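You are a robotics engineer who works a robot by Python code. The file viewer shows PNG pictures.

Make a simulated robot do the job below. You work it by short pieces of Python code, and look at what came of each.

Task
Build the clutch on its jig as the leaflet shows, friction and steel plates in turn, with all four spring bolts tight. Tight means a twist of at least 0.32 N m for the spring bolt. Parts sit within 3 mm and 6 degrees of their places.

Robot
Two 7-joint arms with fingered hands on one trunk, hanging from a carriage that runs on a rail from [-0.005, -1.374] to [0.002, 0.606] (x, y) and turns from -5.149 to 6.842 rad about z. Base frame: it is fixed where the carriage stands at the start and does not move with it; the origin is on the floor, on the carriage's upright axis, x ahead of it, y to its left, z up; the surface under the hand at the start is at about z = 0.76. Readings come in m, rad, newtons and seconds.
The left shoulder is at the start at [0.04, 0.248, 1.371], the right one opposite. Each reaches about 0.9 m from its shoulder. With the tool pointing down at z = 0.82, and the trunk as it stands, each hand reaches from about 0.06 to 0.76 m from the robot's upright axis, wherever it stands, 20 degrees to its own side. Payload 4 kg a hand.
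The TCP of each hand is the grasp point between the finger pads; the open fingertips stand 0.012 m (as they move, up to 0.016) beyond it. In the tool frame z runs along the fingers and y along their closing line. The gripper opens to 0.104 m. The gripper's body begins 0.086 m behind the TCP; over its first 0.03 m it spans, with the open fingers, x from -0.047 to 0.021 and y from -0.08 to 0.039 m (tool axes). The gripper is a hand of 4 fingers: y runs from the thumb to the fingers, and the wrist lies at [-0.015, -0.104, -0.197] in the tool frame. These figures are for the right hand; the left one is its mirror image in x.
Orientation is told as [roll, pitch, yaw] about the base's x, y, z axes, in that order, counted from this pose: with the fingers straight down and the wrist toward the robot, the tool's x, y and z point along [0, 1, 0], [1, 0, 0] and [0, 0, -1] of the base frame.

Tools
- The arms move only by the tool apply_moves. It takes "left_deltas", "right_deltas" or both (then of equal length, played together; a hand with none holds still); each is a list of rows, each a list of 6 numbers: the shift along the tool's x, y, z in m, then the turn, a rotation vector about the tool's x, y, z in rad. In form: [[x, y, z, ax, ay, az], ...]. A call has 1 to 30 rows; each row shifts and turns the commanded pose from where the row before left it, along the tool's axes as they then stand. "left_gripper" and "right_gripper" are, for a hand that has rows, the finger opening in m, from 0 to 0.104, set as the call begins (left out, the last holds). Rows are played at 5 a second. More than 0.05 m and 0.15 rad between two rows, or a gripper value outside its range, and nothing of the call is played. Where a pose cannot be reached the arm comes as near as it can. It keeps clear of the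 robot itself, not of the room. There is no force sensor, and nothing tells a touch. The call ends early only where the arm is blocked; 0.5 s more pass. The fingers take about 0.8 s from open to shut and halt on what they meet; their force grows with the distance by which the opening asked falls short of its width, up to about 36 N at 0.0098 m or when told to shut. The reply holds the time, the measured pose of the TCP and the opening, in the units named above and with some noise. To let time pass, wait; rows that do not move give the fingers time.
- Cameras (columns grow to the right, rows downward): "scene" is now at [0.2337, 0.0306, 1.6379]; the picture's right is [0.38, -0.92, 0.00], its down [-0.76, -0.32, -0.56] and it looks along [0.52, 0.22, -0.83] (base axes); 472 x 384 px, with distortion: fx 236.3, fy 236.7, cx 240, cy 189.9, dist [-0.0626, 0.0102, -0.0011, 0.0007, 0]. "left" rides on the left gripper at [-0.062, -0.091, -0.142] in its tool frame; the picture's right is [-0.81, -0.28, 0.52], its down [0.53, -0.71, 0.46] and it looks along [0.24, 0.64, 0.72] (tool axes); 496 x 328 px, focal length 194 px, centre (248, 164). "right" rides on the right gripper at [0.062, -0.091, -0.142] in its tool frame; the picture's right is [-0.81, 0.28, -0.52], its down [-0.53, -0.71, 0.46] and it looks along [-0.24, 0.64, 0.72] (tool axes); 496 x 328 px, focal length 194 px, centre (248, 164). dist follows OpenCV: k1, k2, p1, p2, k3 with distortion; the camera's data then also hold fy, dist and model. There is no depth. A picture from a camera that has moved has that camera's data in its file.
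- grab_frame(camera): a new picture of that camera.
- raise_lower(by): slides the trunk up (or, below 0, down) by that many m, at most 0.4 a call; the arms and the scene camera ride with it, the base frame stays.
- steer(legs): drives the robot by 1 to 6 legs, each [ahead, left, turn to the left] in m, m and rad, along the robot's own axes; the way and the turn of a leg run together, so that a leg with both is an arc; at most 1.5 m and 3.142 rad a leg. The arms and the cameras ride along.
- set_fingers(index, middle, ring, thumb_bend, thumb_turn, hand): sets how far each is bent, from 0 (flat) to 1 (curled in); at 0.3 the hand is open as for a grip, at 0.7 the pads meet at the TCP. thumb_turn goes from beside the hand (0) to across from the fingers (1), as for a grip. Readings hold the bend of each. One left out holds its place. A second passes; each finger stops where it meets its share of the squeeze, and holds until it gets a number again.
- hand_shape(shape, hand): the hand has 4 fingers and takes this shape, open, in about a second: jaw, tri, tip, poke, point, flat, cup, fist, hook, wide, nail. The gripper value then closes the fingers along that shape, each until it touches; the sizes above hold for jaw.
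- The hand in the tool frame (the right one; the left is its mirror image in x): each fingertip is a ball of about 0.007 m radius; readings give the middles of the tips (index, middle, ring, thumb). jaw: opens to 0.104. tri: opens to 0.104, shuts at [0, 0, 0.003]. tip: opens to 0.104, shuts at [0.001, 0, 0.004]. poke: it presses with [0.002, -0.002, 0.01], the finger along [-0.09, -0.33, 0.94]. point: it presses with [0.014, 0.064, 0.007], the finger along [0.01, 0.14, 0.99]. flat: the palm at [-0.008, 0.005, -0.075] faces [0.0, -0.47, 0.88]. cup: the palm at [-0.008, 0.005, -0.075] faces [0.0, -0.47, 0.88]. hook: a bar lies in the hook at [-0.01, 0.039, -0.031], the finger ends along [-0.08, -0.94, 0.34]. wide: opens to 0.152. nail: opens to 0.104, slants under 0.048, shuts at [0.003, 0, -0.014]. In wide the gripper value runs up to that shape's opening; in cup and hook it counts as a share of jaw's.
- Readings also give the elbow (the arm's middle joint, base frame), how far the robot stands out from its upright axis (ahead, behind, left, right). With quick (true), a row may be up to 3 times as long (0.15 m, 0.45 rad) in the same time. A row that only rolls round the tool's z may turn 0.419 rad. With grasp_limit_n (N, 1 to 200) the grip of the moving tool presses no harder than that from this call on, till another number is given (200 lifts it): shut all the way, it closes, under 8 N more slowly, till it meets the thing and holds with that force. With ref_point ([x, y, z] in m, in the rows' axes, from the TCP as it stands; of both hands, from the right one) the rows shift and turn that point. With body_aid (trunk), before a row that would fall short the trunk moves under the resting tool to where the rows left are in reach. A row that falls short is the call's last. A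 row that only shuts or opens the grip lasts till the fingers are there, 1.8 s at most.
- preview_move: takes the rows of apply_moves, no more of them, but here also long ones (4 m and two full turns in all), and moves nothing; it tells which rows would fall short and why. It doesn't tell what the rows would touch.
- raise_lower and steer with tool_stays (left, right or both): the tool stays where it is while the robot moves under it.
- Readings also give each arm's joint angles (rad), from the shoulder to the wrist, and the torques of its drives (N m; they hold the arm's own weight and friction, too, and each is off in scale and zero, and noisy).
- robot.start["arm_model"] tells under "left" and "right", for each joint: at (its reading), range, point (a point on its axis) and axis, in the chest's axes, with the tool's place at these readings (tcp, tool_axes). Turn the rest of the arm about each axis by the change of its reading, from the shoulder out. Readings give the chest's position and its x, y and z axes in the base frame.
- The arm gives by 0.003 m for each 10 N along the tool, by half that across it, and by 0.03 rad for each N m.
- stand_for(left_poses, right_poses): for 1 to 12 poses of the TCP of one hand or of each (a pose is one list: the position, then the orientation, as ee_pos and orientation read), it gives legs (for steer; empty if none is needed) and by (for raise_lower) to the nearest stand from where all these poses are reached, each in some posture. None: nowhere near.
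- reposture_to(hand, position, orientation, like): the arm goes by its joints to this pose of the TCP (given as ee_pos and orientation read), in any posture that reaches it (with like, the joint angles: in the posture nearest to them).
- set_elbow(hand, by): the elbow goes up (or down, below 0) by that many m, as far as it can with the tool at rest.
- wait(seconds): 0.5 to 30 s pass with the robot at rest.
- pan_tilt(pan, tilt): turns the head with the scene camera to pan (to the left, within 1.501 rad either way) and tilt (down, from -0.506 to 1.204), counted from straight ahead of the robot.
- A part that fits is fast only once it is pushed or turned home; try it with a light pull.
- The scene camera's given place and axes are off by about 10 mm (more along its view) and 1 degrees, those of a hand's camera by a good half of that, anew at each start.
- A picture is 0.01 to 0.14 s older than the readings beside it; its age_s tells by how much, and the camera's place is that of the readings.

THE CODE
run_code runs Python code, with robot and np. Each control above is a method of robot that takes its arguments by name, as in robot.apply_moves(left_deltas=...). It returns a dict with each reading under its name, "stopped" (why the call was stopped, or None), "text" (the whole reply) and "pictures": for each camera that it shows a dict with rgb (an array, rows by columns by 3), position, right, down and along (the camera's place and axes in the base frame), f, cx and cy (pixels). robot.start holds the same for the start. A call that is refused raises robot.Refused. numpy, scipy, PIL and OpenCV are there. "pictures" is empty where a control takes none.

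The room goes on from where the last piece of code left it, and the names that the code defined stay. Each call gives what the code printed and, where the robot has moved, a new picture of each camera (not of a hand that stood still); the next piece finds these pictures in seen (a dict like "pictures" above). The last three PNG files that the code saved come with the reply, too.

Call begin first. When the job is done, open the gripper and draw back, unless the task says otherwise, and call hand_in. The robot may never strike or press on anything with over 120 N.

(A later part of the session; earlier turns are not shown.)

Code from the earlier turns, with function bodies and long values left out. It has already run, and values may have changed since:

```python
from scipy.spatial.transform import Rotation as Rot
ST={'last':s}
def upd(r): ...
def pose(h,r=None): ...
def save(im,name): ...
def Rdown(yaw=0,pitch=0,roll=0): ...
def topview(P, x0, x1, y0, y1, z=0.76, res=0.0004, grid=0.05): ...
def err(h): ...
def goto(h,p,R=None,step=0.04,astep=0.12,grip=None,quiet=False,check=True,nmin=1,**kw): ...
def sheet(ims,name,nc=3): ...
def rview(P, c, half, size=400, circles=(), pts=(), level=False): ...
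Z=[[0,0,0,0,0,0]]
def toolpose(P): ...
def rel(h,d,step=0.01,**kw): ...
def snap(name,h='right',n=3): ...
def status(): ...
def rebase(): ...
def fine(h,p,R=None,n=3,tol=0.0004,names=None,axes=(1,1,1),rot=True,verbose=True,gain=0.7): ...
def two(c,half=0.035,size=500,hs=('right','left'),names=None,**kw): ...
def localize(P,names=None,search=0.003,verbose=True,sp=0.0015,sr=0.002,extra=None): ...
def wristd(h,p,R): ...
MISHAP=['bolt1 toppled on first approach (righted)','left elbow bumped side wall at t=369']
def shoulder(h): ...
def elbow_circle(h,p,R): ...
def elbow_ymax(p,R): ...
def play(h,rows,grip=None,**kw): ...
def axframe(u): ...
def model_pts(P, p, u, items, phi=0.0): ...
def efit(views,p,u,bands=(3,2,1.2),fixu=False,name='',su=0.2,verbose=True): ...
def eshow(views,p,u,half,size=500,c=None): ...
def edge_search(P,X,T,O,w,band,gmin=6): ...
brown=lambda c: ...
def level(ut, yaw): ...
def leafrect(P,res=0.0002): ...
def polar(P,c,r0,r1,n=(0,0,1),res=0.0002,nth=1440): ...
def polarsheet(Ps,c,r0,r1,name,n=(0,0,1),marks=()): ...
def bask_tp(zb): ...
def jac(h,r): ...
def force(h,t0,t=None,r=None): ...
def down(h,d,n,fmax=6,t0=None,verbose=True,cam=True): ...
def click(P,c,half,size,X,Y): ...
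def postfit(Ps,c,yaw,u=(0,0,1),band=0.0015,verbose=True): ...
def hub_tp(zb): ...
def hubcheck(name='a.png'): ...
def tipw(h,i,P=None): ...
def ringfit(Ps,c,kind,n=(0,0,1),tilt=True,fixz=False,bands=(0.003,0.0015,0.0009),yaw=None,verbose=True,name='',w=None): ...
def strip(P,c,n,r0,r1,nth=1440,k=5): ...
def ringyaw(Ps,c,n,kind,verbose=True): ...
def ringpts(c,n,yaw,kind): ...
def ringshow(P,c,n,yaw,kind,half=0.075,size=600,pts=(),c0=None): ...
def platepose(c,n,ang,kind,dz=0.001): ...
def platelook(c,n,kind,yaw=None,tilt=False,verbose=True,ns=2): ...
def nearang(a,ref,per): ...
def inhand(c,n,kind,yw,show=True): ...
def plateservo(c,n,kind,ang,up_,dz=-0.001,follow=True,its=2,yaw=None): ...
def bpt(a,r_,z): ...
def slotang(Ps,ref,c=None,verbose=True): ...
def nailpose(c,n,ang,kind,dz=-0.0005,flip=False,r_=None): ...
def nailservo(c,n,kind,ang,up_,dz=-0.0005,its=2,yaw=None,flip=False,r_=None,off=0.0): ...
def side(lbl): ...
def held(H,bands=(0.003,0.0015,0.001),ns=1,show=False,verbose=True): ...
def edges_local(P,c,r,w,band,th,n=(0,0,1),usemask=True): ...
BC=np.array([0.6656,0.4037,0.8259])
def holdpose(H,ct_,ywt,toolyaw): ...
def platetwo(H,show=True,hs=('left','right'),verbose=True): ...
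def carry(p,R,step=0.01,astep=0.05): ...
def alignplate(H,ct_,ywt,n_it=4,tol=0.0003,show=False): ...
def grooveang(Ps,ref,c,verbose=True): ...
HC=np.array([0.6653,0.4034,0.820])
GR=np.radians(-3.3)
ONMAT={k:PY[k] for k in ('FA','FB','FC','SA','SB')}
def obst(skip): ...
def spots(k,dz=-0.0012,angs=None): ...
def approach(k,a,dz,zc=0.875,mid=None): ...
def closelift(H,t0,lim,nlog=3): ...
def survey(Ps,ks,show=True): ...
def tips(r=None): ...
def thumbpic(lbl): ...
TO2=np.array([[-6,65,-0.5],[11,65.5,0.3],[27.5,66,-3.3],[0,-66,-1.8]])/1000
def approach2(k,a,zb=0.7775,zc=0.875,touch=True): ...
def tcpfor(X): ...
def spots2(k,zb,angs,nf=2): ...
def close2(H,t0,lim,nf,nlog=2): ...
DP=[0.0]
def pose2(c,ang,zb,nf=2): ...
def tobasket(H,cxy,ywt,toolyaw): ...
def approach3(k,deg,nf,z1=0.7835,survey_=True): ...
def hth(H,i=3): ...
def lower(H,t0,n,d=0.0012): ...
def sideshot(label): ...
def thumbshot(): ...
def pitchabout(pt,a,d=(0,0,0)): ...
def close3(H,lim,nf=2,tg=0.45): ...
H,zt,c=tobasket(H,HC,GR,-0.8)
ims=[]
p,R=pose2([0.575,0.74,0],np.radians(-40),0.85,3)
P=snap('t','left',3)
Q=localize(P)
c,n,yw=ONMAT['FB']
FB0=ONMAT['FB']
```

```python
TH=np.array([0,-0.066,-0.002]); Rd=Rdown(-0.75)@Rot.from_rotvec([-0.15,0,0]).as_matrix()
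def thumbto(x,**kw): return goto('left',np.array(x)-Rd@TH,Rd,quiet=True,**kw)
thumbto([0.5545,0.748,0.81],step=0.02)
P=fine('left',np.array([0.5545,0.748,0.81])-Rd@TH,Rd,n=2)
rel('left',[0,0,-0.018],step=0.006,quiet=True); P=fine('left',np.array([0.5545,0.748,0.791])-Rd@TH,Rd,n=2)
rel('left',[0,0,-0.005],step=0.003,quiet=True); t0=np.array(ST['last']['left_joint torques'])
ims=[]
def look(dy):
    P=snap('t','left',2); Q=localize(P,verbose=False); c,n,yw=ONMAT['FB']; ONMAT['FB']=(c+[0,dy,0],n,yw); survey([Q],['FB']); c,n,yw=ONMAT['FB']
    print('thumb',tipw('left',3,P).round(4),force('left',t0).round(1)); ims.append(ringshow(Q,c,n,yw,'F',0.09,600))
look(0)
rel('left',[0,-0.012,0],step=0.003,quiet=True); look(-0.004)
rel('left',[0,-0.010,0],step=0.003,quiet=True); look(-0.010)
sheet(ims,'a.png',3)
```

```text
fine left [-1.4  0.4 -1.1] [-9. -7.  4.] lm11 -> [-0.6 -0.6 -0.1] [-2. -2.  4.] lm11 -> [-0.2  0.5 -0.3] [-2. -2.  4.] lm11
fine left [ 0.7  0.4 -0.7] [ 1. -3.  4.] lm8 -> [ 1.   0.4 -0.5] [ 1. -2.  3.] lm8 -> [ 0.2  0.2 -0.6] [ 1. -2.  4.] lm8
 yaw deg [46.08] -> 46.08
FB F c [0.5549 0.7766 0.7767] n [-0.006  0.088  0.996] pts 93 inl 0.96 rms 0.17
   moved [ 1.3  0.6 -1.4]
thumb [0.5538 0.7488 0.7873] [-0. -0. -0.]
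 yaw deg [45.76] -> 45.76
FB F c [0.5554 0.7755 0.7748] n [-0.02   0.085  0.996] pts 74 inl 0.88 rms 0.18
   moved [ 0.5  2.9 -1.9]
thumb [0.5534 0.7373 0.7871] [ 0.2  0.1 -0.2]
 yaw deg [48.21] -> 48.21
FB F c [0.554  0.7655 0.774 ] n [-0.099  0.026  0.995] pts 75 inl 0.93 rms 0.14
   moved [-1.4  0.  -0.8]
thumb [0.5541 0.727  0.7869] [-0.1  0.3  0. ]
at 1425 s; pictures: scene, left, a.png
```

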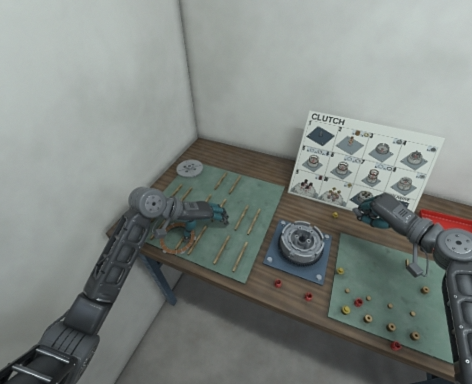

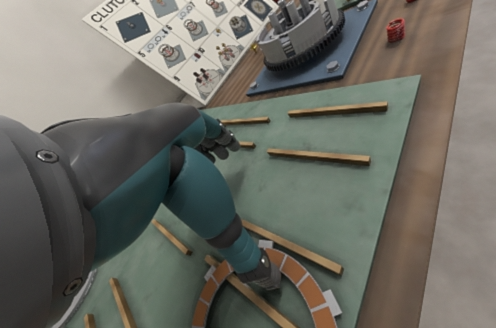

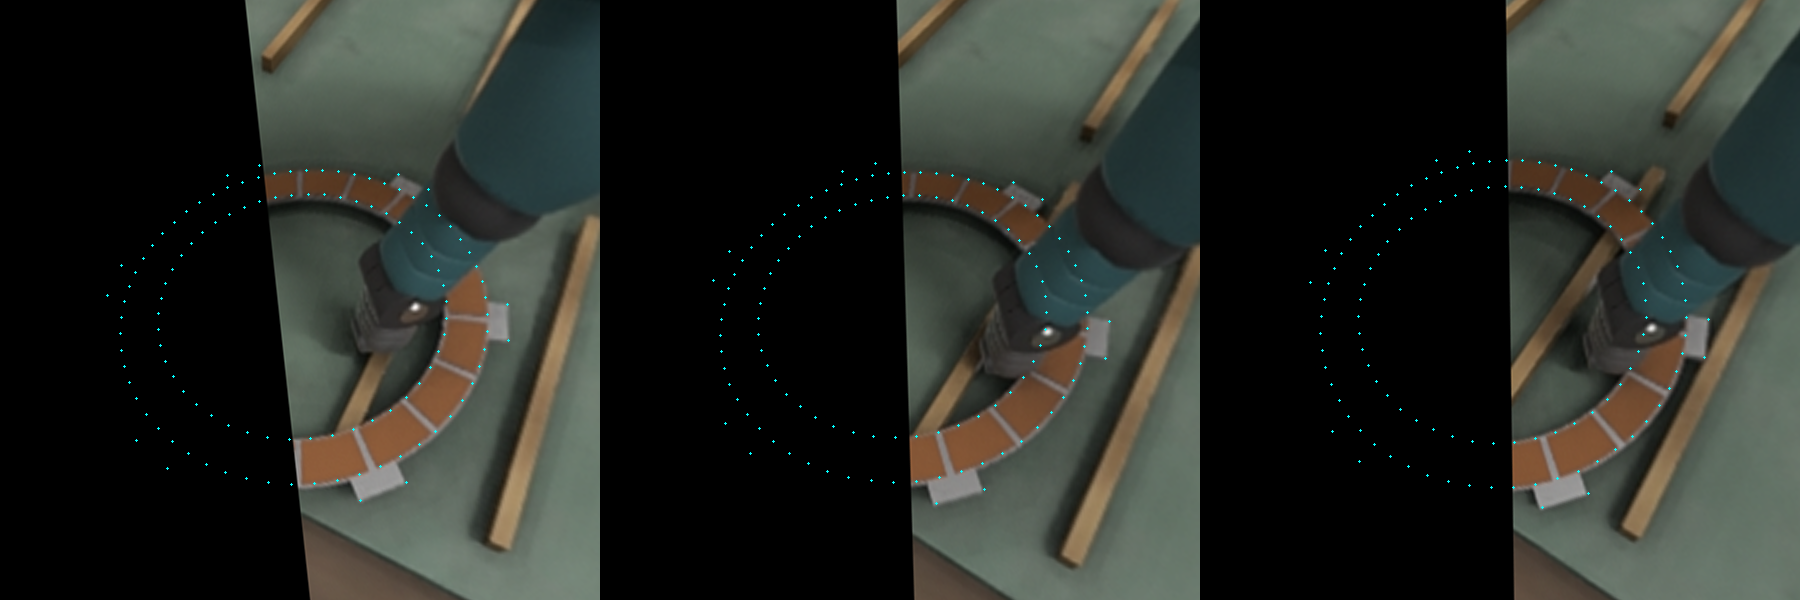

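```python
rel('left',[0,0.003,0],quiet=True); rel('left',[0,0,0.03],step=0.01,quiet=True)
p,R=pose2([0.555,0.765,0],np.radians(-10),0.84,3); goto('left',p+[0,0.02,0],R)
P=snap('t','left',3); Q=localize(P); ONMAT['FB']=(np.array([0.554,0.7655,0.776]),np.array([-0.08,0.05,1.]),np.radians(48)); survey([Q],['FB']); survey([Q],['FB'])
c,n,yw=ONMAT['FB']; sheet([ringshow(Q,c,n,yw,'F',0.085,900),rview(Q,[0.52,0.75,0.775],0.035,900)],'a.png',2)
```

```text
t=1428.7 left [0.5586, 0.7808, 0.8412] [0.001, -0.054, -0.266] gap 0.1161 err mm [ 2.2  2.  -0.1] mrad [-0. -4.  1.]
loc left [] 17 dv [-0.3  0.6  0.2  1.1  2.3 -3.2] sd [0.33 0.44 0.6  1.68 1.1  1.38] med res 0.38
 yaw deg [48.13] -> 48.13
FB F c [0.5521 0.766  0.7757] n [-0.074  0.043  0.996] pts 209 inl 0.93 rms 0.19
   moved [-1.9  0.5 -0.3]
 yaw deg [48.13] -> 48.13
FB F c [0.5521 0.766  0.7757] n [-0.074  0.043  0.996] pts 209 inl 0.93 rms 0.18
   moved [-0.  0.  0.]
at 1429 s; pictures: scene, left, a.png
```

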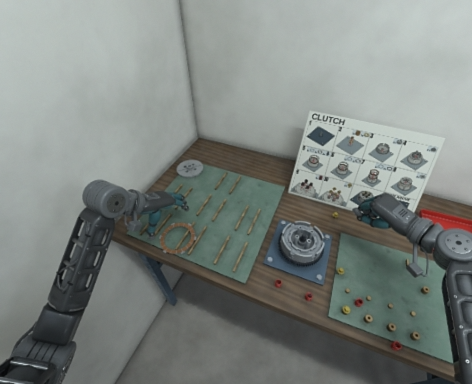

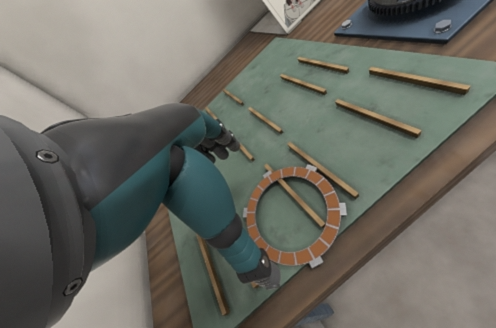

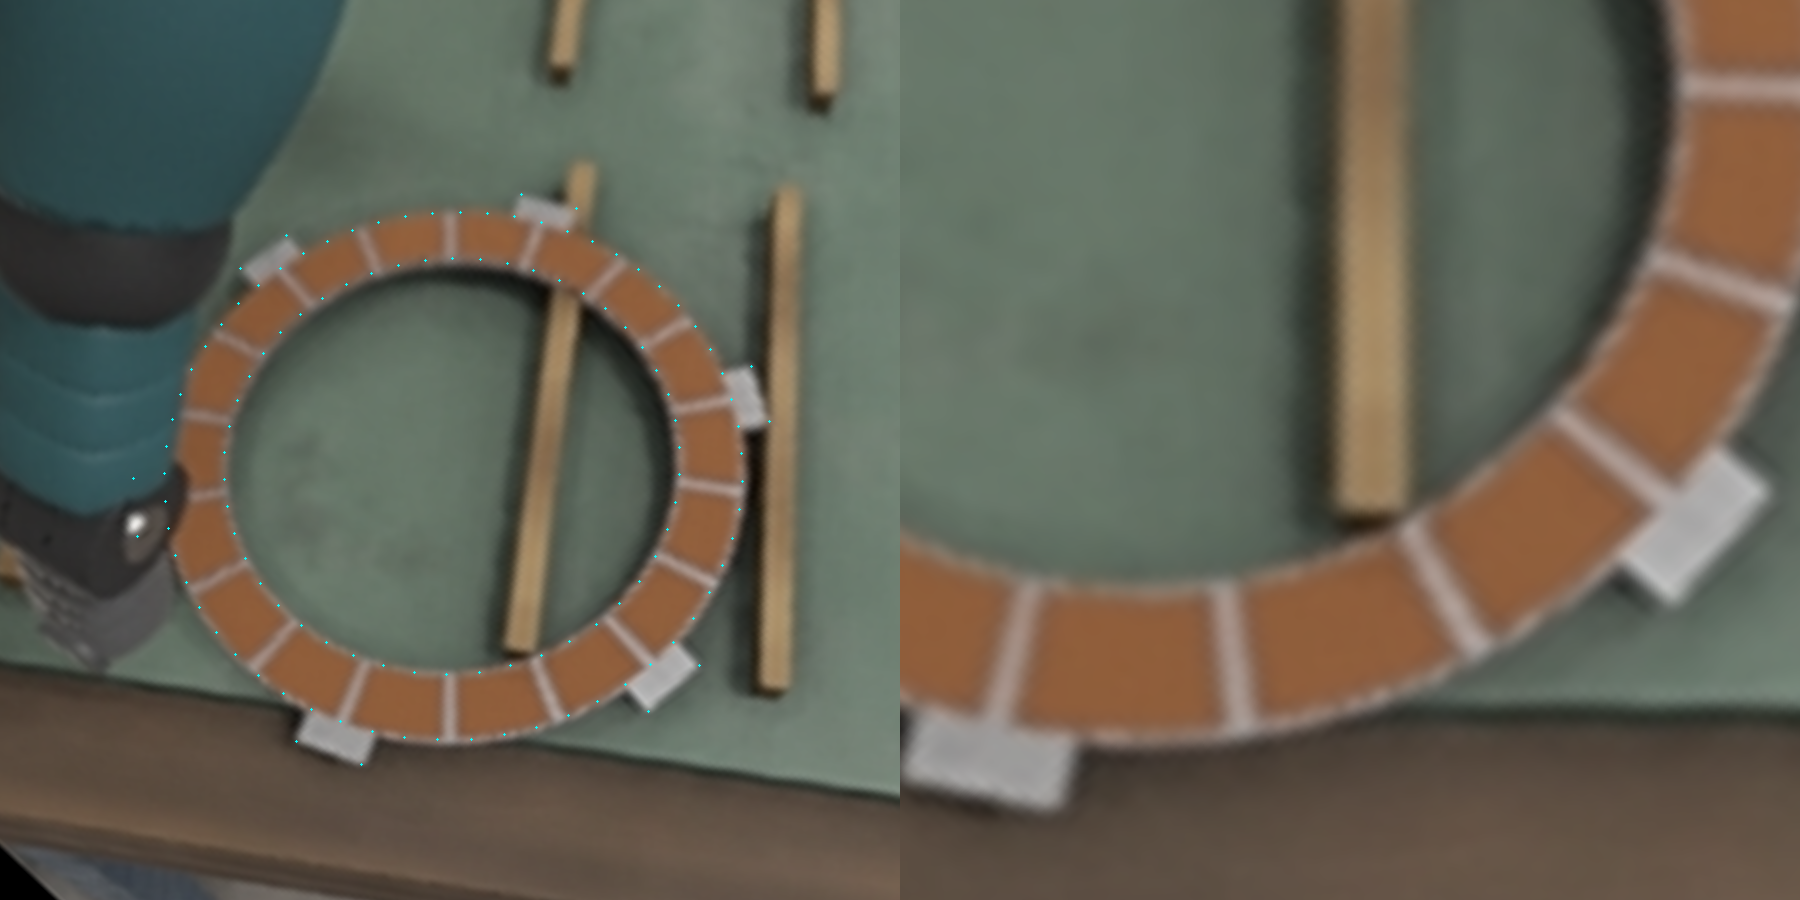

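```python
def rotto(a,b):
    a=np.array(a,float)/np.linalg.norm(a); b=np.array(b,float)/np.linalg.norm(b); v=np.cross(a,b); s=np.linalg.norm(v)
    return np.eye(3) if s<1e-9 else Rot.from_rotvec(v/s*np.arctan2(s,a@b)).as_matrix()
c,n,yw=ONMAT['FB']; ang=yw-np.pi/6
_,R0=pose2(c,ang,0.78,3); Rg=rotto([0,0,1],n)@R0
G=np.array([0.0056,-0.004,0.0]); pg=c-Rg@G+n*(-0.002)
for nm,T in (('open',TO2),('closed',np.array([[-0.0062,0.0555,0.004],[0.0113,0.056,0.0043],[0.0275,0.054,0.002],[0,-0.066,-0.002]]))):
    W=pg+T@Rg.T; print(nm,W.round(4).tolist(),(((W-c)@n)*1000).round(1))
print(wristd('left',pg,Rg))
goto('left',pg+[0,0,0.03],Rg,step=0.02)
P=fine('left',pg+[0,0,0.03],Rg,n=2); Q=localize(P); survey([Q],['FB'])
q,Rq=toolpose(P); H=dict(c=Rq.T@(c-q),n=Rq.T@n,kind='F'); ims=[]; H=held(H,ns=2,show=True)
# mat edge
tv=topview(Q,0.47,0.55,0.70,0.83,z=0.768,res=0.0002,grid=0.01)
sheet([ims[0]],'a.png',1); save(tv,'b.png')
```

```text
open [[0.6215, 0.7702, 0.7827], [0.6183, 0.7869, 0.781], [0.6147, 0.8032, 0.7836], [0.4933, 0.7465, 0.7683]] [ 1.9  1.2  4.8 -3.9]
closed [[0.6129, 0.7677, 0.7772], [0.6096, 0.7849, 0.7759], [0.6038, 0.8003, 0.777], [0.4932, 0.7465, 0.7691]] [-3.  -3.3 -1.1 -3.1]
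0.4103975587085817
t=1430.7 left [0.5575, 0.763, 0.8058] [-0.056, -0.117, 0.229] gap 0.1161 err mm [0.2 1.6 1.3] mrad [ -7. -44. 226.]
fine left [ 0.1 -1.2 -1.6] [-5. -0. -1.] lm3 -> [-1.6 -0.3 -0.5] [-7.  1.  2.] lm3 -> [ 0.4  0.6 -0.2] [-6.  0.  1.] lm3
loc left [] 9 dv [0.3 1.6 1.5 1.6 0.4 0.6] sd [1.41 0.1  0.16 0.86 1.29 0.56] med res 0.46
 yaw deg [48.24] -> 48.24
FB F c [0.5526 0.7653 0.7764] n [-0.076  0.036  0.996] pts 126 inl 0.92 rms 0.19
   moved [ 0.5 -0.7  0.7]
t=1431.9 z 0.7752 c [ 6.7 -6.5 27.2] n [-0.005  0.053] ang -24.4 r,h [[71.3, 32.8], [71.3, 30.5], [73.9, 35.1], [61.5, 26.3]] gap 0.1161
at 1432 s; pictures: scene, left, a.png, b.png
```

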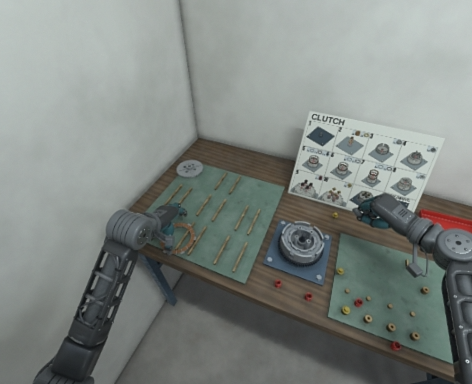

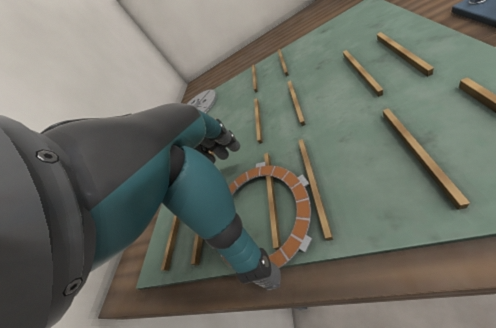

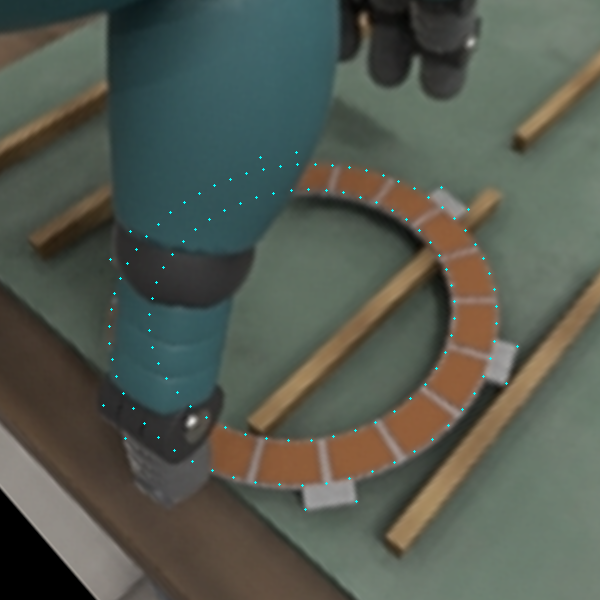

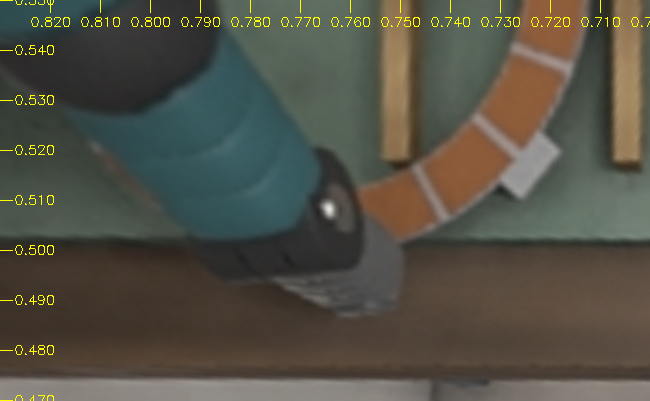

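```python
G=np.array([0.0056,-0.003,0.0])
def toG(H,hz):
    q,Rq=pose('left'); e=Rq@(H['c']-G)+hz*(Rq@H['n']); rel('left',e,step=0.005,quiet=True); H=dict(H); H['c']=H['c']-Rq.T@e; return held(H,ns=2)
H=toG(H,0.010); H=toG(H,0.004)
t0=np.array(upd(robot.wait(seconds=0.5))['left_joint torques'])
H=lower(H,t0,3,0.0015); tips()
```

```text
t=1433.0 z 0.7746 c [ 5.9 -4.3  9.8] n [-0.004  0.046] ang -24.5 r,h [[69.9, 14.8], [70.1, 12.6], [72.9, 17.1], [62.7, 9.3]] gap 0.1161
t=1433.9 z 0.7750 c [ 5.7 -2.9  4.6] n [-0.006  0.047] ang -24.4 r,h [[68.7, 9.6], [69.0, 7.4], [71.8, 11.9], [63.8, 4.0]] gap 0.1161
0.7782 [0.5569 0.7604 0.7793] [-0.5 -0.2 -0. ]
t=1435.0 z 0.7744 c [ 5.8 -3.3  3. ] n [-0.001  0.048] ang -24.5 r,h [[69.3, 8.1], [69.5, 5.9], [72.3, 10.5], [63.3, 2.3]] gap 0.1161
0.7767 [0.5561 0.7603 0.7767] [-0.6 -0.   0.4]
t=1435.4 z 0.7747 c [ 6.5 -3.5  2.7] n [-0.007  0.05 ] ang -24.4 r,h [[69.5, 8.0], [69.5, 5.7], [72.2, 10.2], [63.2, 1.9]] gap 0.1161
0.7752 [0.5557 0.7605 0.7759] [-0.8 -0.1  0.5]
t=1435.9 z 0.7742 c [ 5.6 -3.1  0.6] n [-0.004  0.046] ang -24.4 r,h [[69.1, 5.6], [69.4, 3.4], [72.3, 7.9], [63.4, 0.0]] gap 0.1161
1435.9 wide 0.1161 [[-6.2, 65.2, -1.8], [11.4, 66.1, 0.4], [27.0, 66.2, -4.2], [0.2, -66.2, -2.3]] [0.27, 0.26, 0.26, 0.12, 0.97]
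at 1436 s; pictures: scene, left
```

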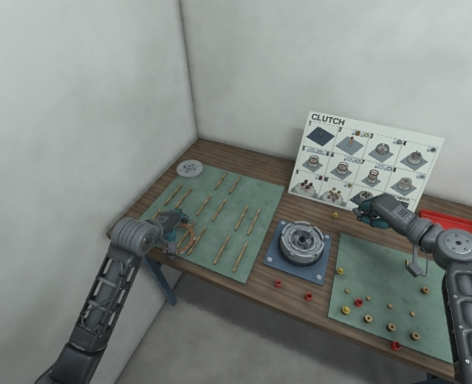

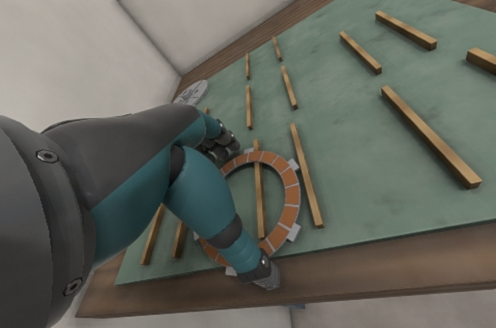

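```python
H=lower(H,t0,3,0.001); tips()
```

```text
0.7742 [0.5564 0.7607 0.7744] [-0.3 -0.  -0. ]
t=1436.4 z 0.7745 c [ 5.4 -3.  -0.4] n [-0.004  0.05 ] ang -24.5 r,h [[69.0, 4.9], [69.3, 2.7], [72.2, 7.2], [63.5, -1.2]] gap 0.1161
0.7732 [0.5556 0.7616 0.7742] [-0.5 -0.   0.2]
t=1436.8 z 0.7739 c [ 5.4 -2.8 -1.3] n [-0.005  0.048] ang -24.5 r,h [[68.9, 3.8], [69.2, 1.6], [72.1, 6.1], [63.6, -2.1]] gap 0.1161
0.7722 [0.5551 0.7606 0.773 ] [ 0.9  0.3 -0.1]
t=1437.2 z 0.7747 c [ 5.4 -2.3 -2.4] n [-0.002  0.047] ang -24.5 r,h [[68.4, 2.6], [68.7, 0.5], [71.6, 5.0], [64.1, -3.1]] gap 0.1161
1437.2 wide 0.1161 [[-6.2, 65.2, -1.8], [11.4, 66.1, 0.4], [27.0, 66.2, -4.2], [0.2, -66.2, -2.3]] [0.27, 0.26, 0.26, 0.13, 0.97]
at 1437 s; pictures: scene, left
```

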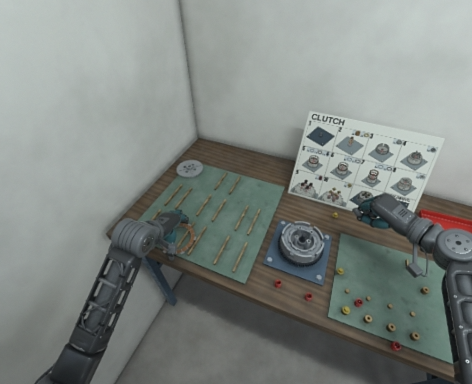

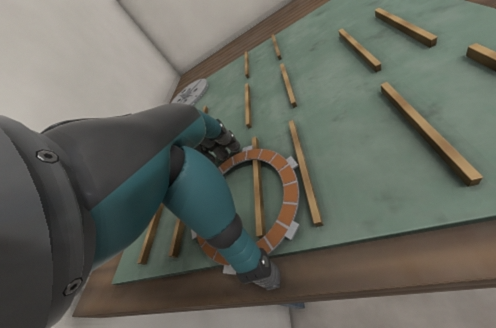

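```python
ims=[]; H=close3(H,2.0,3); print(force('left',t0).round(1)); sheet(ims,'a.png',1)
```

```text
1438.8 fingers 0.1094 [[-7.2, 57.9, 2.1], [10.3, 60.5, 5.1], [28.8, 58.6, -1.7], [0.2, -66.2, -2.3]] [0.32, 0.3, 0.3, 0.12, 0.97]
1439.3 fingers 0.1077 [[-7.3, 55.2, 3.5], [12.3, 59.8, 5.0], [28.6, 56.2, 1.7], [0.2, -66.2, -2.3]] [0.32, 0.3, 0.32, 0.11, 0.97]
1439.9 fingers 0.1081 [[-6.9, 57.3, 2.3], [12.4, 58.6, 2.9], [27.9, 52.9, 1.9], [0.2, -66.2, -2.3]] [0.31, 0.31, 0.35, 0.11, 0.97]
1440.4 fingers 0.1088 [[-6.7, 57.8, 2.4], [12.4, 58.6, 2.9], [28.5, 51.4, 1.5], [0.2, -66.2, -2.3]] [0.3, 0.3, 0.36, 0.11, 0.97]
1440.9 fingers 0.1089 [[-6.7, 57.8, 2.4], [12.4, 58.6, 2.9], [27.8, 50.5, 1.5], [0.2, -66.2, -2.3]] [0.32, 0.3, 0.37, 0.11, 0.97]
1441.4 fingers 0.1068 [[-8.1, 55.3, 3.9], [12.4, 58.6, 2.9], [27.8, 50.5, 1.5], [0.2, -66.2, -2.3]] [0.33, 0.3, 0.37, 0.08, 0.97]
1441.9 fingers 0.107 [[-8.1, 55.3, 3.9], [12.4, 58.6, 2.9], [27.8, 50.5, 1.5], [0.2, -66.2, -2.3]] [0.33, 0.3, 0.37, 0.07, 0.97]
t=1441.9 z 0.7753 c [ 5.1 -5.7 -3.3] n [-0.01   0.052] ang -23.6 r,h [[62.7, -3.8], [65.0, -2.9], [60.8, -2.1], [60.5, -4.1]] gap 0.107
[1.  0.1 1.3]
at 1442 s; pictures: scene, left, a.png
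```

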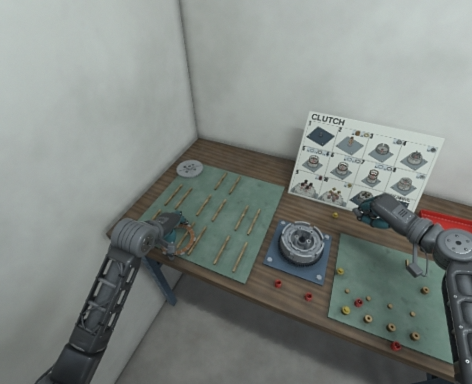

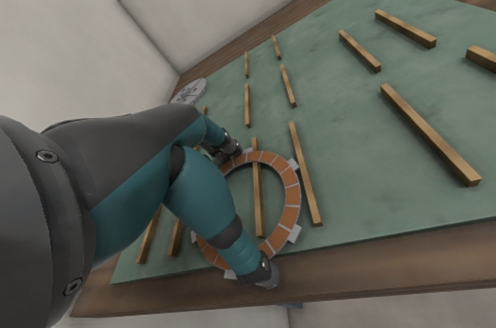

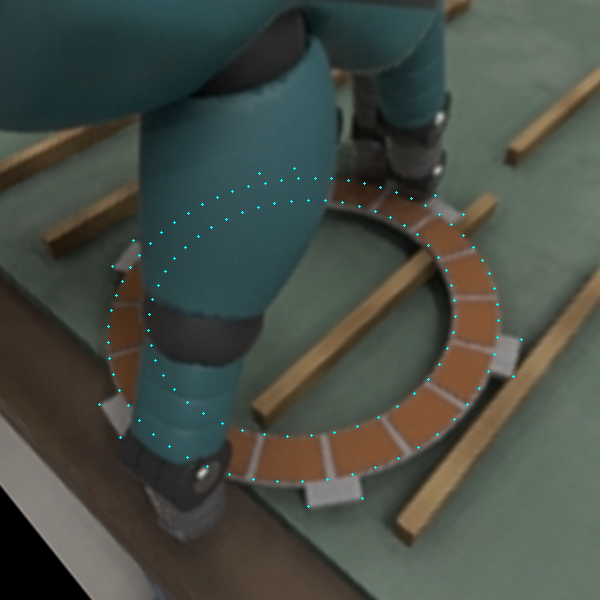

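```python
ims=[]
for i in range(4):
    rel('left',[0,0,0.004],step=0.002,quiet=True); H=held(H,show=i==3); 
    if hth(H)>0: break
tips(); upd(robot.wait(seconds=1.5)); H=held(H,show=True); sheet(ims,'a.png',2)
```

```text
t=1442.8 z 0.7781 c [ 4.9 -5.7 -2.5] n [-0.076  0.072] ang -23.5 r,h [[62.7, -1.1], [64.8, -1.1], [60.8, -1.7], [60.6, -4.2]] gap 0.1069
t=1443.6 z 0.7816 c [ 5.  -5.7 -2. ] n [-0.142  0.089] ang -23.5 r,h [[62.6, 1.5], [64.7, 0.2], [60.9, -1.8], [60.5, -4.4]] gap 0.1078
t=1444.2 z 0.7842 c [ 4.4 -5.8 -0.4] n [-0.239  0.102] ang -23.4 r,h [[62.3, 5.1], [64.8, 1.9], [61.2, -2.0], [60.5, -3.4]] gap 0.1077
t=1445.0 z 0.7851 c [ 4.7 -9.4  2.5] n [-0.169  0.056] ang -19.2 r,h [[67.0, 5.0], [68.3, 2.5], [62.8, 0.6], [56.0, 2.1]] gap 0.1074
1445.0 fingers 0.1074 [[-6.9, 56.7, 3.1], [11.9, 58.5, 2.6], [28.0, 48.9, 1.2], [0.2, -65.1, -2.1]] [0.32, 0.31, 0.38, 0.07, 0.97]
t=1446.7 z 0.7747 c [ 5.9 -6.5 13. ] n [-0.031  0.027] ang -19.6 r,h [[65.6, 12.5], [65.0, 11.9], [59.5, 12.5], [59.2, 13.7]] gap 0.1089
at 1447 s; pictures: scene, left, a.png
```

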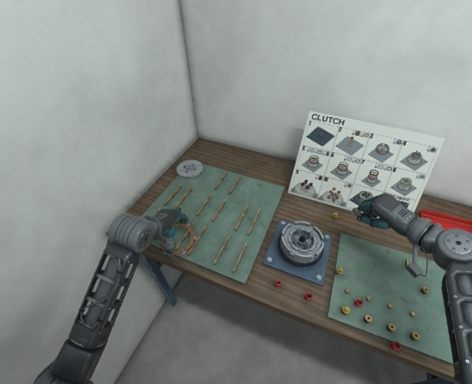

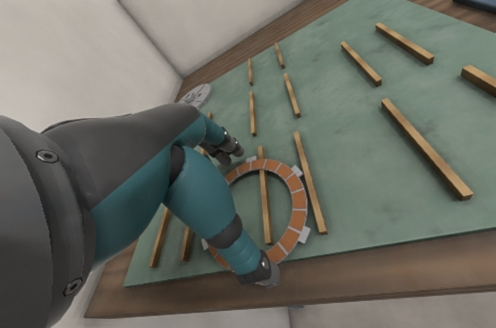

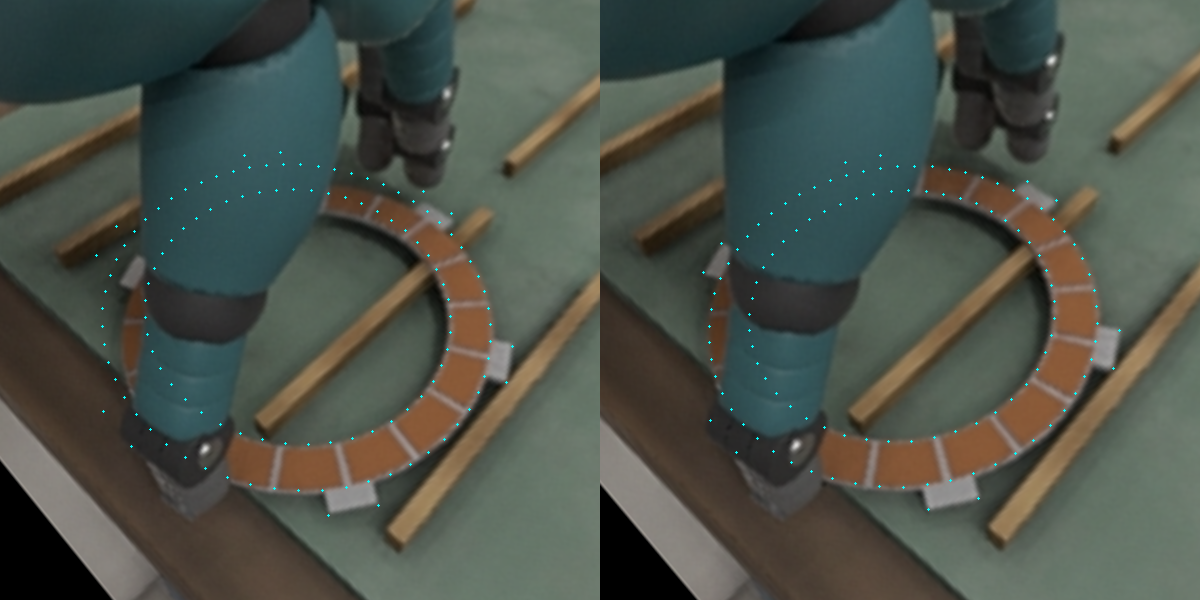

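```python
MISHAP.append('last friction plate: slid off stick end while dragged, and once slipped back from the grip after ~1 cm lift (t=1445)')
play('left',Z*3,grip=0.128,grasp_limit_n=200); rel('left',[0,0,0.02],step=0.01,quiet=True); play('left',Z*3,grip=0.117)
P=snap('t','left',3); Q=localize(P); survey([Q],['FB']); survey([Q],['FB'])
c,n,yw=ONMAT['FB']; save(ringshow(Q,c,n,yw,'F',0.085,900),'a.png'); tips()
```

```text
loc left [] 10 dv [-0.5  0.   1.   0.8 -1.8  1. ] sd [0.36 0.1  0.14 0.8  1.15 0.51] med res 0.38
 yaw deg [53.16] -> 53.16
FB F c [0.5502 0.764  0.7757] n [-0.093  0.015  0.996] pts 127 inl 0.94 rms 0.17
   moved [-2.4 -1.3 -0.7]
 yaw deg [53.16] -> 53.16
FB F c [0.5502 0.764  0.7757] n [-0.093  0.015  0.996] pts 127 inl 0.94 rms 0.17
   moved [ 0.  0. -0.]
1450.2 wide 0.1154 [[-5.5, 64.6, -0.6], [10.9, 64.3, 1.0], [27.3, 66.3, -2.9], [-0.3, -67.2, -2.4]] [0.27, 0.27, 0.26, 0.15, 0.97]
at 1450 s; pictures: scene, left, a.png
```

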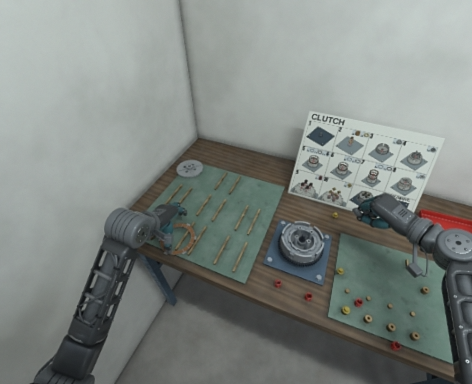

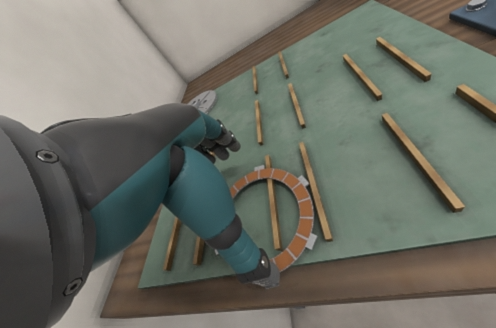

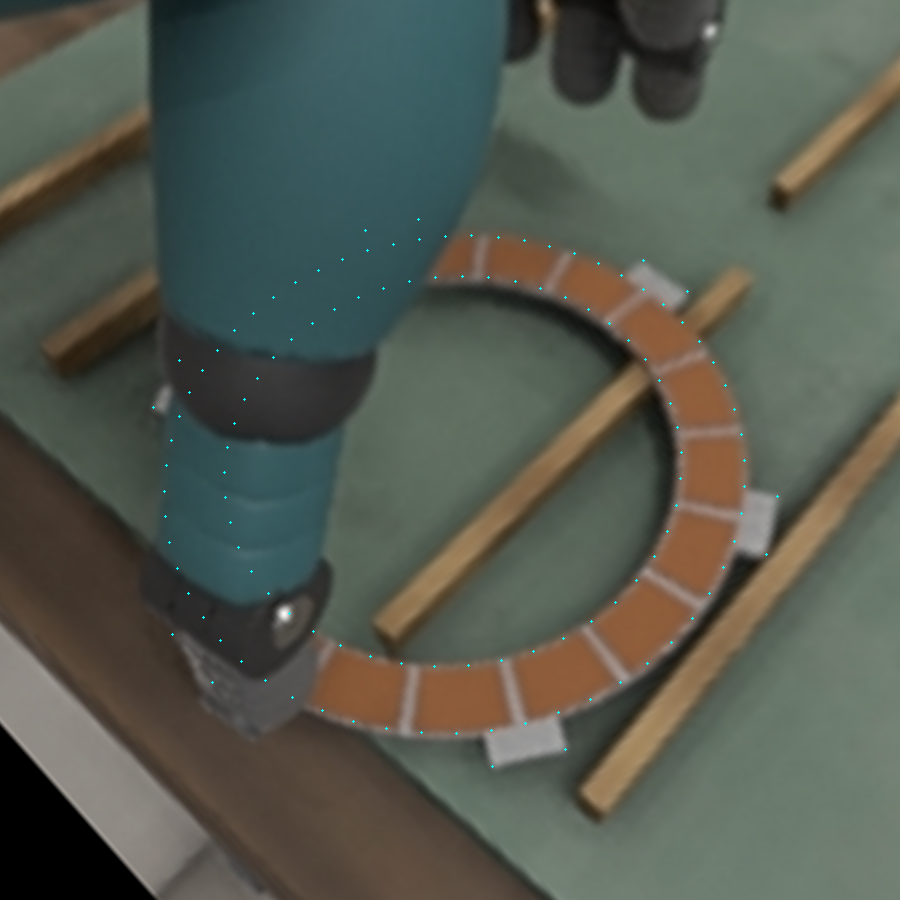

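```python
c,n,yw=ONMAT['FB']; ang=yw-np.pi/6; DP[0]=0.004
_,R0=pose2(c,ang,0.78,3); Rg=rotto([0,0,1],n)@R0; pg=c-Rg@G
goto('left',pg+n*0.018,Rg,step=0.01,quiet=True)
P=snap('t','left',2); q,Rq=toolpose(P); H=dict(c=Rq.T@(c-q),n=Rq.T@n,kind='F'); H=held(H,ns=2,bands=(0.005,0.003,0.0015,0.001))
H=toG(H,0.008); H=toG(H,0.003)
t0=np.array(upd(robot.wait(seconds=0.5))['left_joint torques'])
for i in range(7):
    H=lower(H,t0,1,0.001)
    if hth(H)<-0.0021: break
tips()
```

```text
t=1451.3 z 0.7754 c [ 3.7 -4.6 20.5] n [-0.001  0.099] ang 22.6 r,h [[67.4, 27.9], [67.0, 26.2], [72.2, 30.3], [64.7, 16.6]] gap 0.1154
t=1452.6 z 0.7756 c [ 5.5 -6.7  7.7] n [-0.006  0.102] ang 22.8 r,h [[70.9, 15.6], [70.1, 13.9], [74.8, 17.9], [61.5, 3.9]] gap 0.116
t=1453.4 z 0.7737 c [ 6.7 -6.4  5.4] n [-0.003  0.098] ang 23.0 r,h [[71.1, 13.0], [70.0, 11.3], [74.4, 15.4], [60.6, 2.0]] gap 0.1175
0.7761 [0.558  0.7604 0.7817] [-1.1 -0.1  2.5]
t=1454.5 z 0.7751 c [ 5.9 -5.8  5. ] n [-0.003  0.092] ang 23.0 r,h [[70.5, 12.1], [69.6, 10.4], [74.2, 14.4], [60.9, 1.5]] gap 0.1165
0.7751 [0.5578 0.7618 0.7809] [-1.4  0.3  3.8]
t=1455.1 z 0.7743 c [ 6.2 -6.6  5. ] n [-0.005  0.091] ang 23.1 r,h [[71.4, 12.1], [70.4, 10.4], [74.9, 14.4], [61.4, 1.7]] gap 0.1159
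0.7741 [0.5571 0.7619 0.7798] [-2.6 -0.4  5. ]
t=1455.7 z 0.7741 c [ 5.6 -5.3  4.7] n [-0.006  0.088] ang 23.1 r,h [[70.0, 11.5], [69.2, 9.8], [73.9, 13.7], [60.9, 1.1]] gap 0.1167
0.7731 [0.5571 0.7619 0.7798] [-3.1 -0.4  5.2]
t=1455.9 z 0.7745 c [ 5.4 -5.5  4.2] n [-0.002  0.087] ang 23.0 r,h [[70.2, 10.9], [69.5, 9.2], [74.2, 13.2], [60.7, 0.6]] gap 0.1167
0.7721 [0.557  0.7622 0.7795] [-5.  -1.3  7.6]
t=1456.3 z 0.7741 c [ 5.3 -5.4  4.3] n [0.002 0.086] ang 23.1 r,h [[70.1, 10.9], [69.4, 9.3], [74.1, 13.4], [60.8, 0.8]] gap 0.1167
0.7711 [0.557  0.7622 0.7793] [-4.4 -1.1  7.9]
t=1456.6 z 0.7748 c [ 5.1 -5.2  4.1] n [-0.002  0.082] ang 23.0 r,h [[70.0, 10.4], [69.3, 8.7], [74.1, 12.8], [60.9, 0.8]] gap 0.117
0.7701 [0.5553 0.7612 0.7743] [-2.7 -1.3  0.2]
t=1457.3 z 0.7759 c [ 5.5 -2.7 -1.6] n [-0.005  0.083] ang 23.1 r,h [[68.0, 4.6], [67.2, 2.9], [72.0, 6.9], [66.2, -4.4]] gap 0.1145
1457.3 wide 0.1145 [[-5.5, 64.6, -0.6], [10.9, 64.3, 1.0], [27.3, 66.3, -2.9], [0.1, -68.8, -2.7]] [0.27, 0.27, 0.26, 0.1, 0.96]
at 1457 s; pictures: scene, left
```

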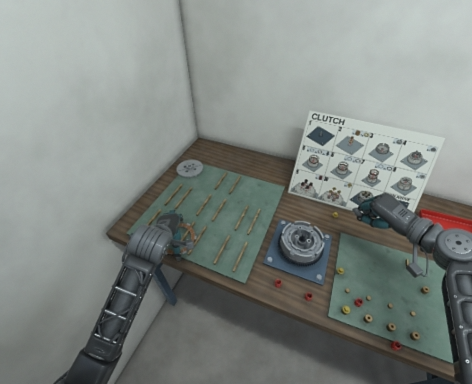

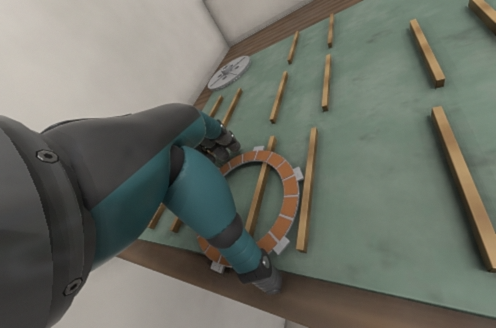

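```python
R0=np.array([[0,1,0],[1,0,0],[0,0,-1.]])
print(err('left'),err('right'))
rel('left',[0,0,0.03],step=0.005,quiet=True); print(err('left'))
import types
used=set()
def names(co):
    s=set(co.co_names)
    for k in co.co_consts:
        if isinstance(k,types.CodeType): s|=names(k)
    return s
for k,f in list(globals().items()):
    if isinstance(f,types.FunctionType) and f.__globals__ is globals():
        used|={n for n in names(f.__code__) if n in globals() and not callable(globals()[n]) and not isinstance(globals()[n],types.ModuleType)}
print(sorted(used))
```

```text
(array([-2.31732761,  2.70867948,  4.19064061]), array([ -9.00342225,  14.6297133 , -11.7585409 ])) (array([ 1.15428757,  0.45462145, -0.29573144]), array([-0.89194399,  1.91646163, -2.6682787 ]))
(array([-1.31732761,  1.10867948,  0.39064061]), array([ 2.96043309, -1.50819357, -0.42347496]))
['ALL', 'ALLW', 'AM', 'AX', 'BC', 'CAM', 'CMD', 'CP', 'DP', 'G', 'GA', 'GA3', 'GRIP', 'HMS', 'LM', 'LO2', 'LOG', 'Lup', 'NOTCH', 'ONMAT', 'OR', 'PRED', 'R', 'R0', 'RB', 'RP', 'Rd', 'Rf', 'SEG', 'SIGT', 'SKIP', 'SKIPS', 'ST', 'STK', 'ST_', 'T', 'TC', 'TC2', 'TH', 'TO', 'TO2', 'TV', 'V', 'X0', 'YLIM', 'Z', 'cal', 'ct', 'feat', 'hubL', 'hubR', 'ims', 'robot', 'roll', 't0', 'tipF', 'ut', 'x']
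at 1459 s; pictures: scene, left
```

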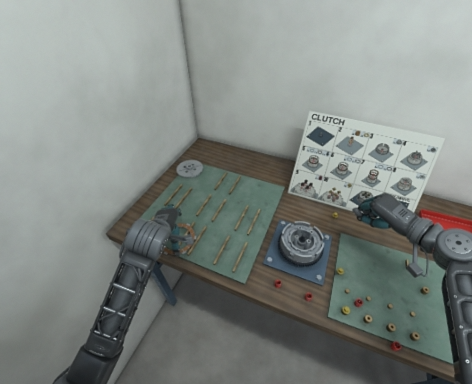

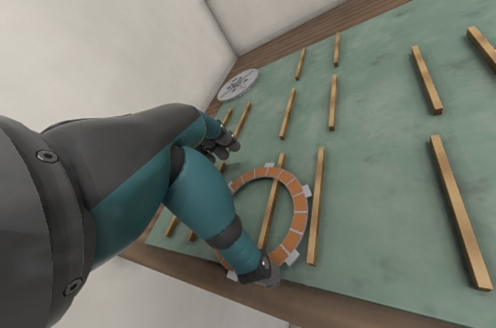

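```python
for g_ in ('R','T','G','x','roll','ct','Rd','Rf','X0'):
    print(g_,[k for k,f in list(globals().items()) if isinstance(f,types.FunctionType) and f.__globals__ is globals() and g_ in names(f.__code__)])
MISHAP.append('thumb pressed on last friction plate rim with ~8 N (code error, wrong hand angle)')
play('left',Z*3,grip=0.125); play('left',Z*3,grip=0.117)
P=snap('t','left',3); Q=localize(P); survey([Q],['FB']); survey([Q],['FB'])
c,n,yw=ONMAT['FB']; save(ringshow(Q,c,n,yw,'F',0.085,900),'a.png'); tips()
```

```text
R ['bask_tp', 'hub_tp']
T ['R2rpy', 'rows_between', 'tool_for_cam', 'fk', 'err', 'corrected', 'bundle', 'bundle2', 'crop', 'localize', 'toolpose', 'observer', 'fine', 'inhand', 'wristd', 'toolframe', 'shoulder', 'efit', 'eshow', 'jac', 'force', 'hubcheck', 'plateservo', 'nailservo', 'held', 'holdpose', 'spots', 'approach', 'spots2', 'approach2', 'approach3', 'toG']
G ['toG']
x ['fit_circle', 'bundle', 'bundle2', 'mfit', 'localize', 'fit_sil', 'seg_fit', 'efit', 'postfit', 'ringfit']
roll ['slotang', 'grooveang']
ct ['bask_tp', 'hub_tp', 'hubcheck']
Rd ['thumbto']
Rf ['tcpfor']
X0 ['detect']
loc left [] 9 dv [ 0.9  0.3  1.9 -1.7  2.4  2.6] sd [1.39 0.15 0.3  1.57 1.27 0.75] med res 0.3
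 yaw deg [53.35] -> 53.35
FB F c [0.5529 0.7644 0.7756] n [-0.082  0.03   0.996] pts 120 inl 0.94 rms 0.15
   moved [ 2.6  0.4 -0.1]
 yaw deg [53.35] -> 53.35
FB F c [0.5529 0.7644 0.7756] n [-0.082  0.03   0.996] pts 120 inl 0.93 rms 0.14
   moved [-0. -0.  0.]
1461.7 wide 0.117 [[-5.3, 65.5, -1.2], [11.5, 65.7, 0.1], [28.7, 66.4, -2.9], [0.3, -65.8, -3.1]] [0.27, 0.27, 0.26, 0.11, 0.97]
at 1462 s; pictures: scene, a.png
```

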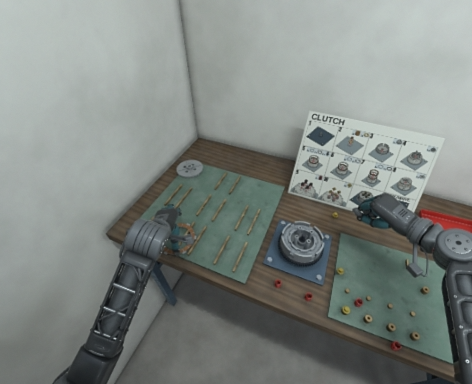

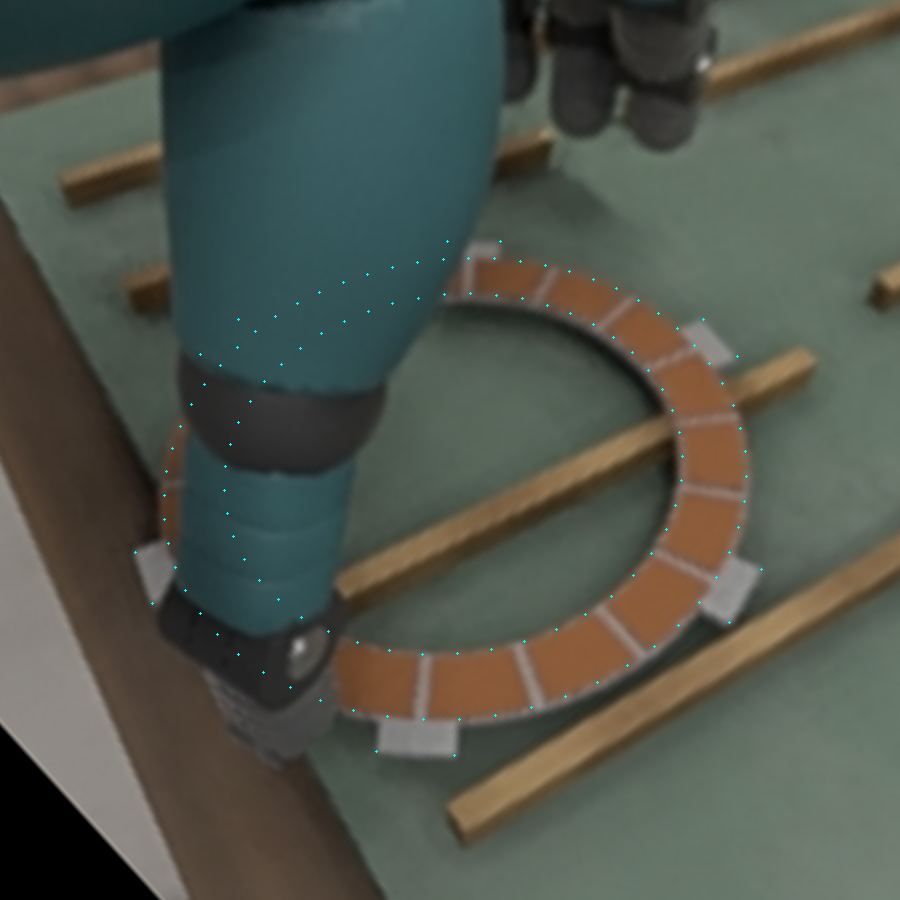

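```python
c,n,yw=ONMAT['FB']; ang=yw-np.pi/6; DP[0]=0.003; G=np.array([0.0056,-0.0012,0.0])
Rg=rotto([0,0,1],n)@pose2(c,ang,0.78,3)[1]; pg=c-Rg@G
goto('left',pg+[0,0,0.02],Rg,step=0.01)
P=snap('t','left',2); q,Rq=toolpose(P); H=dict(c=Rq.T@(c-q),n=Rq.T@n,kind='F'); H=held(H,ns=2,bands=(0.005,0.003,0.0015,0.001))
H=toG(H,0.008); H=toG(H,0.004)
t0=np.array(upd(robot.wait(seconds=0.5))['left_joint torques'])
for i in range(8):
    H=lower(H,t0,1,0.001)
    if hth(H)<-0.0024 or force('left',t0)[2]>2.5: break
tips()
```

```text
t=1462.6 left [0.5541, 0.7608, 0.798] [-0.051, -0.12, 0.321] gap 0.117 err mm [-1.6  1.3  2. ] mrad [ 5. -3.  1.]
t=1462.6 z 0.7745 c [ 5.9 -4.4 21.8] n [0.005 0.049] ang -24.7 r,h [[69.6, 26.4], [69.2, 25.2], [73.1, 28.3], [62.8, 21.8]] gap 0.117
t=1463.6 z 0.7744 c [ 4.9 -2.9  7.1] n [0.011 0.057] ang -24.8 r,h [[68.6, 12.1], [68.4, 11.0], [72.6, 14.2], [63.5, 6.5]] gap 0.117
t=1464.1 z 0.7749 c [ 5.7 -1.4  3.9] n [0.005 0.056] ang -24.8 r,h [[67.4, 8.8], [67.0, 7.6], [71.1, 10.7], [65.0, 3.3]] gap 0.117
0.7778 [0.5541 0.7594 0.7783] [-0.9  0.   0.5]
t=1464.9 z 0.7732 c [ 6.  -1.5  3.7] n [0.003 0.051] ang -24.8 r,h [[67.6, 8.2], [67.1, 7.0], [71.2, 10.1], [64.8, 3.4]] gap 0.117
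0.7768 [0.5526 0.7596 0.7771] [-0.3  0.   0.2]
t=1465.5 z 0.7753 c [ 5.8 -1.1  2.2] n [0.002 0.055] ang -24.8 r,h [[67.2, 7.1], [66.8, 5.8], [70.9, 8.9], [65.2, 1.8]] gap 0.117
0.7758 [0.5527 0.7586 0.7769] [-0.7  0.1  0.5]
t=1466.0 z 0.7742 c [ 5.9 -0.7  1.1] n [-0.001  0.055] ang -24.8 r,h [[66.9, 6.0], [66.5, 4.7], [70.6, 7.7], [65.5, 0.7]] gap 0.117
0.7748 [0.5528 0.7583 0.775 ] [-1.2 -0.2  1.1]
t=1466.4 z 0.7750 c [ 6.4 -0.4  0.5] n [0.001 0.054] ang -24.8 r,h [[66.8, 5.3], [66.2, 4.0], [70.2, 7.0], [65.8, 0.1]] gap 0.117
0.7738 [0.552  0.7591 0.7722] [-0.3  0.1  0.3]
t=1467.0 z 0.7748 c [ 6.1 -0.1 -1.2] n [-0.006  0.057] ang -24.7 r,h [[66.4, 3.8], [66.0, 2.4], [70.0, 5.4], [66.0, -1.8]] gap 0.117
0.7728 [0.5531 0.7596 0.7733] [-0.1  0.2  0.7]
t=1467.3 z 0.7758 c [ 5.7 -0.4 -2.1] n [-0.005  0.051] ang -24.8 r,h [[66.8, 2.5], [66.4, 1.1], [70.5, 4.1], [65.6, -2.3]] gap 0.117
0.7718 [0.5532 0.7596 0.7732] [-1.4 -0.3  2.2]
t=1467.7 z 0.7761 c [ 5.7 -0.8 -2.5] n [-0.002  0.052] ang -24.8 r,h [[67.2, 2.2], [66.8, 0.9], [70.9, 3.8], [65.2, -2.8]] gap 0.117
1467.7 wide 0.117 [[-5.3, 65.5, -1.2], [11.5, 65.7, 0.1], [28.7, 66.4, -2.9], [0.3, -65.8, -3.1]] [0.27, 0.26, 0.26, 0.11, 0.97]
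at 1468 s; pictures: scene, left
```

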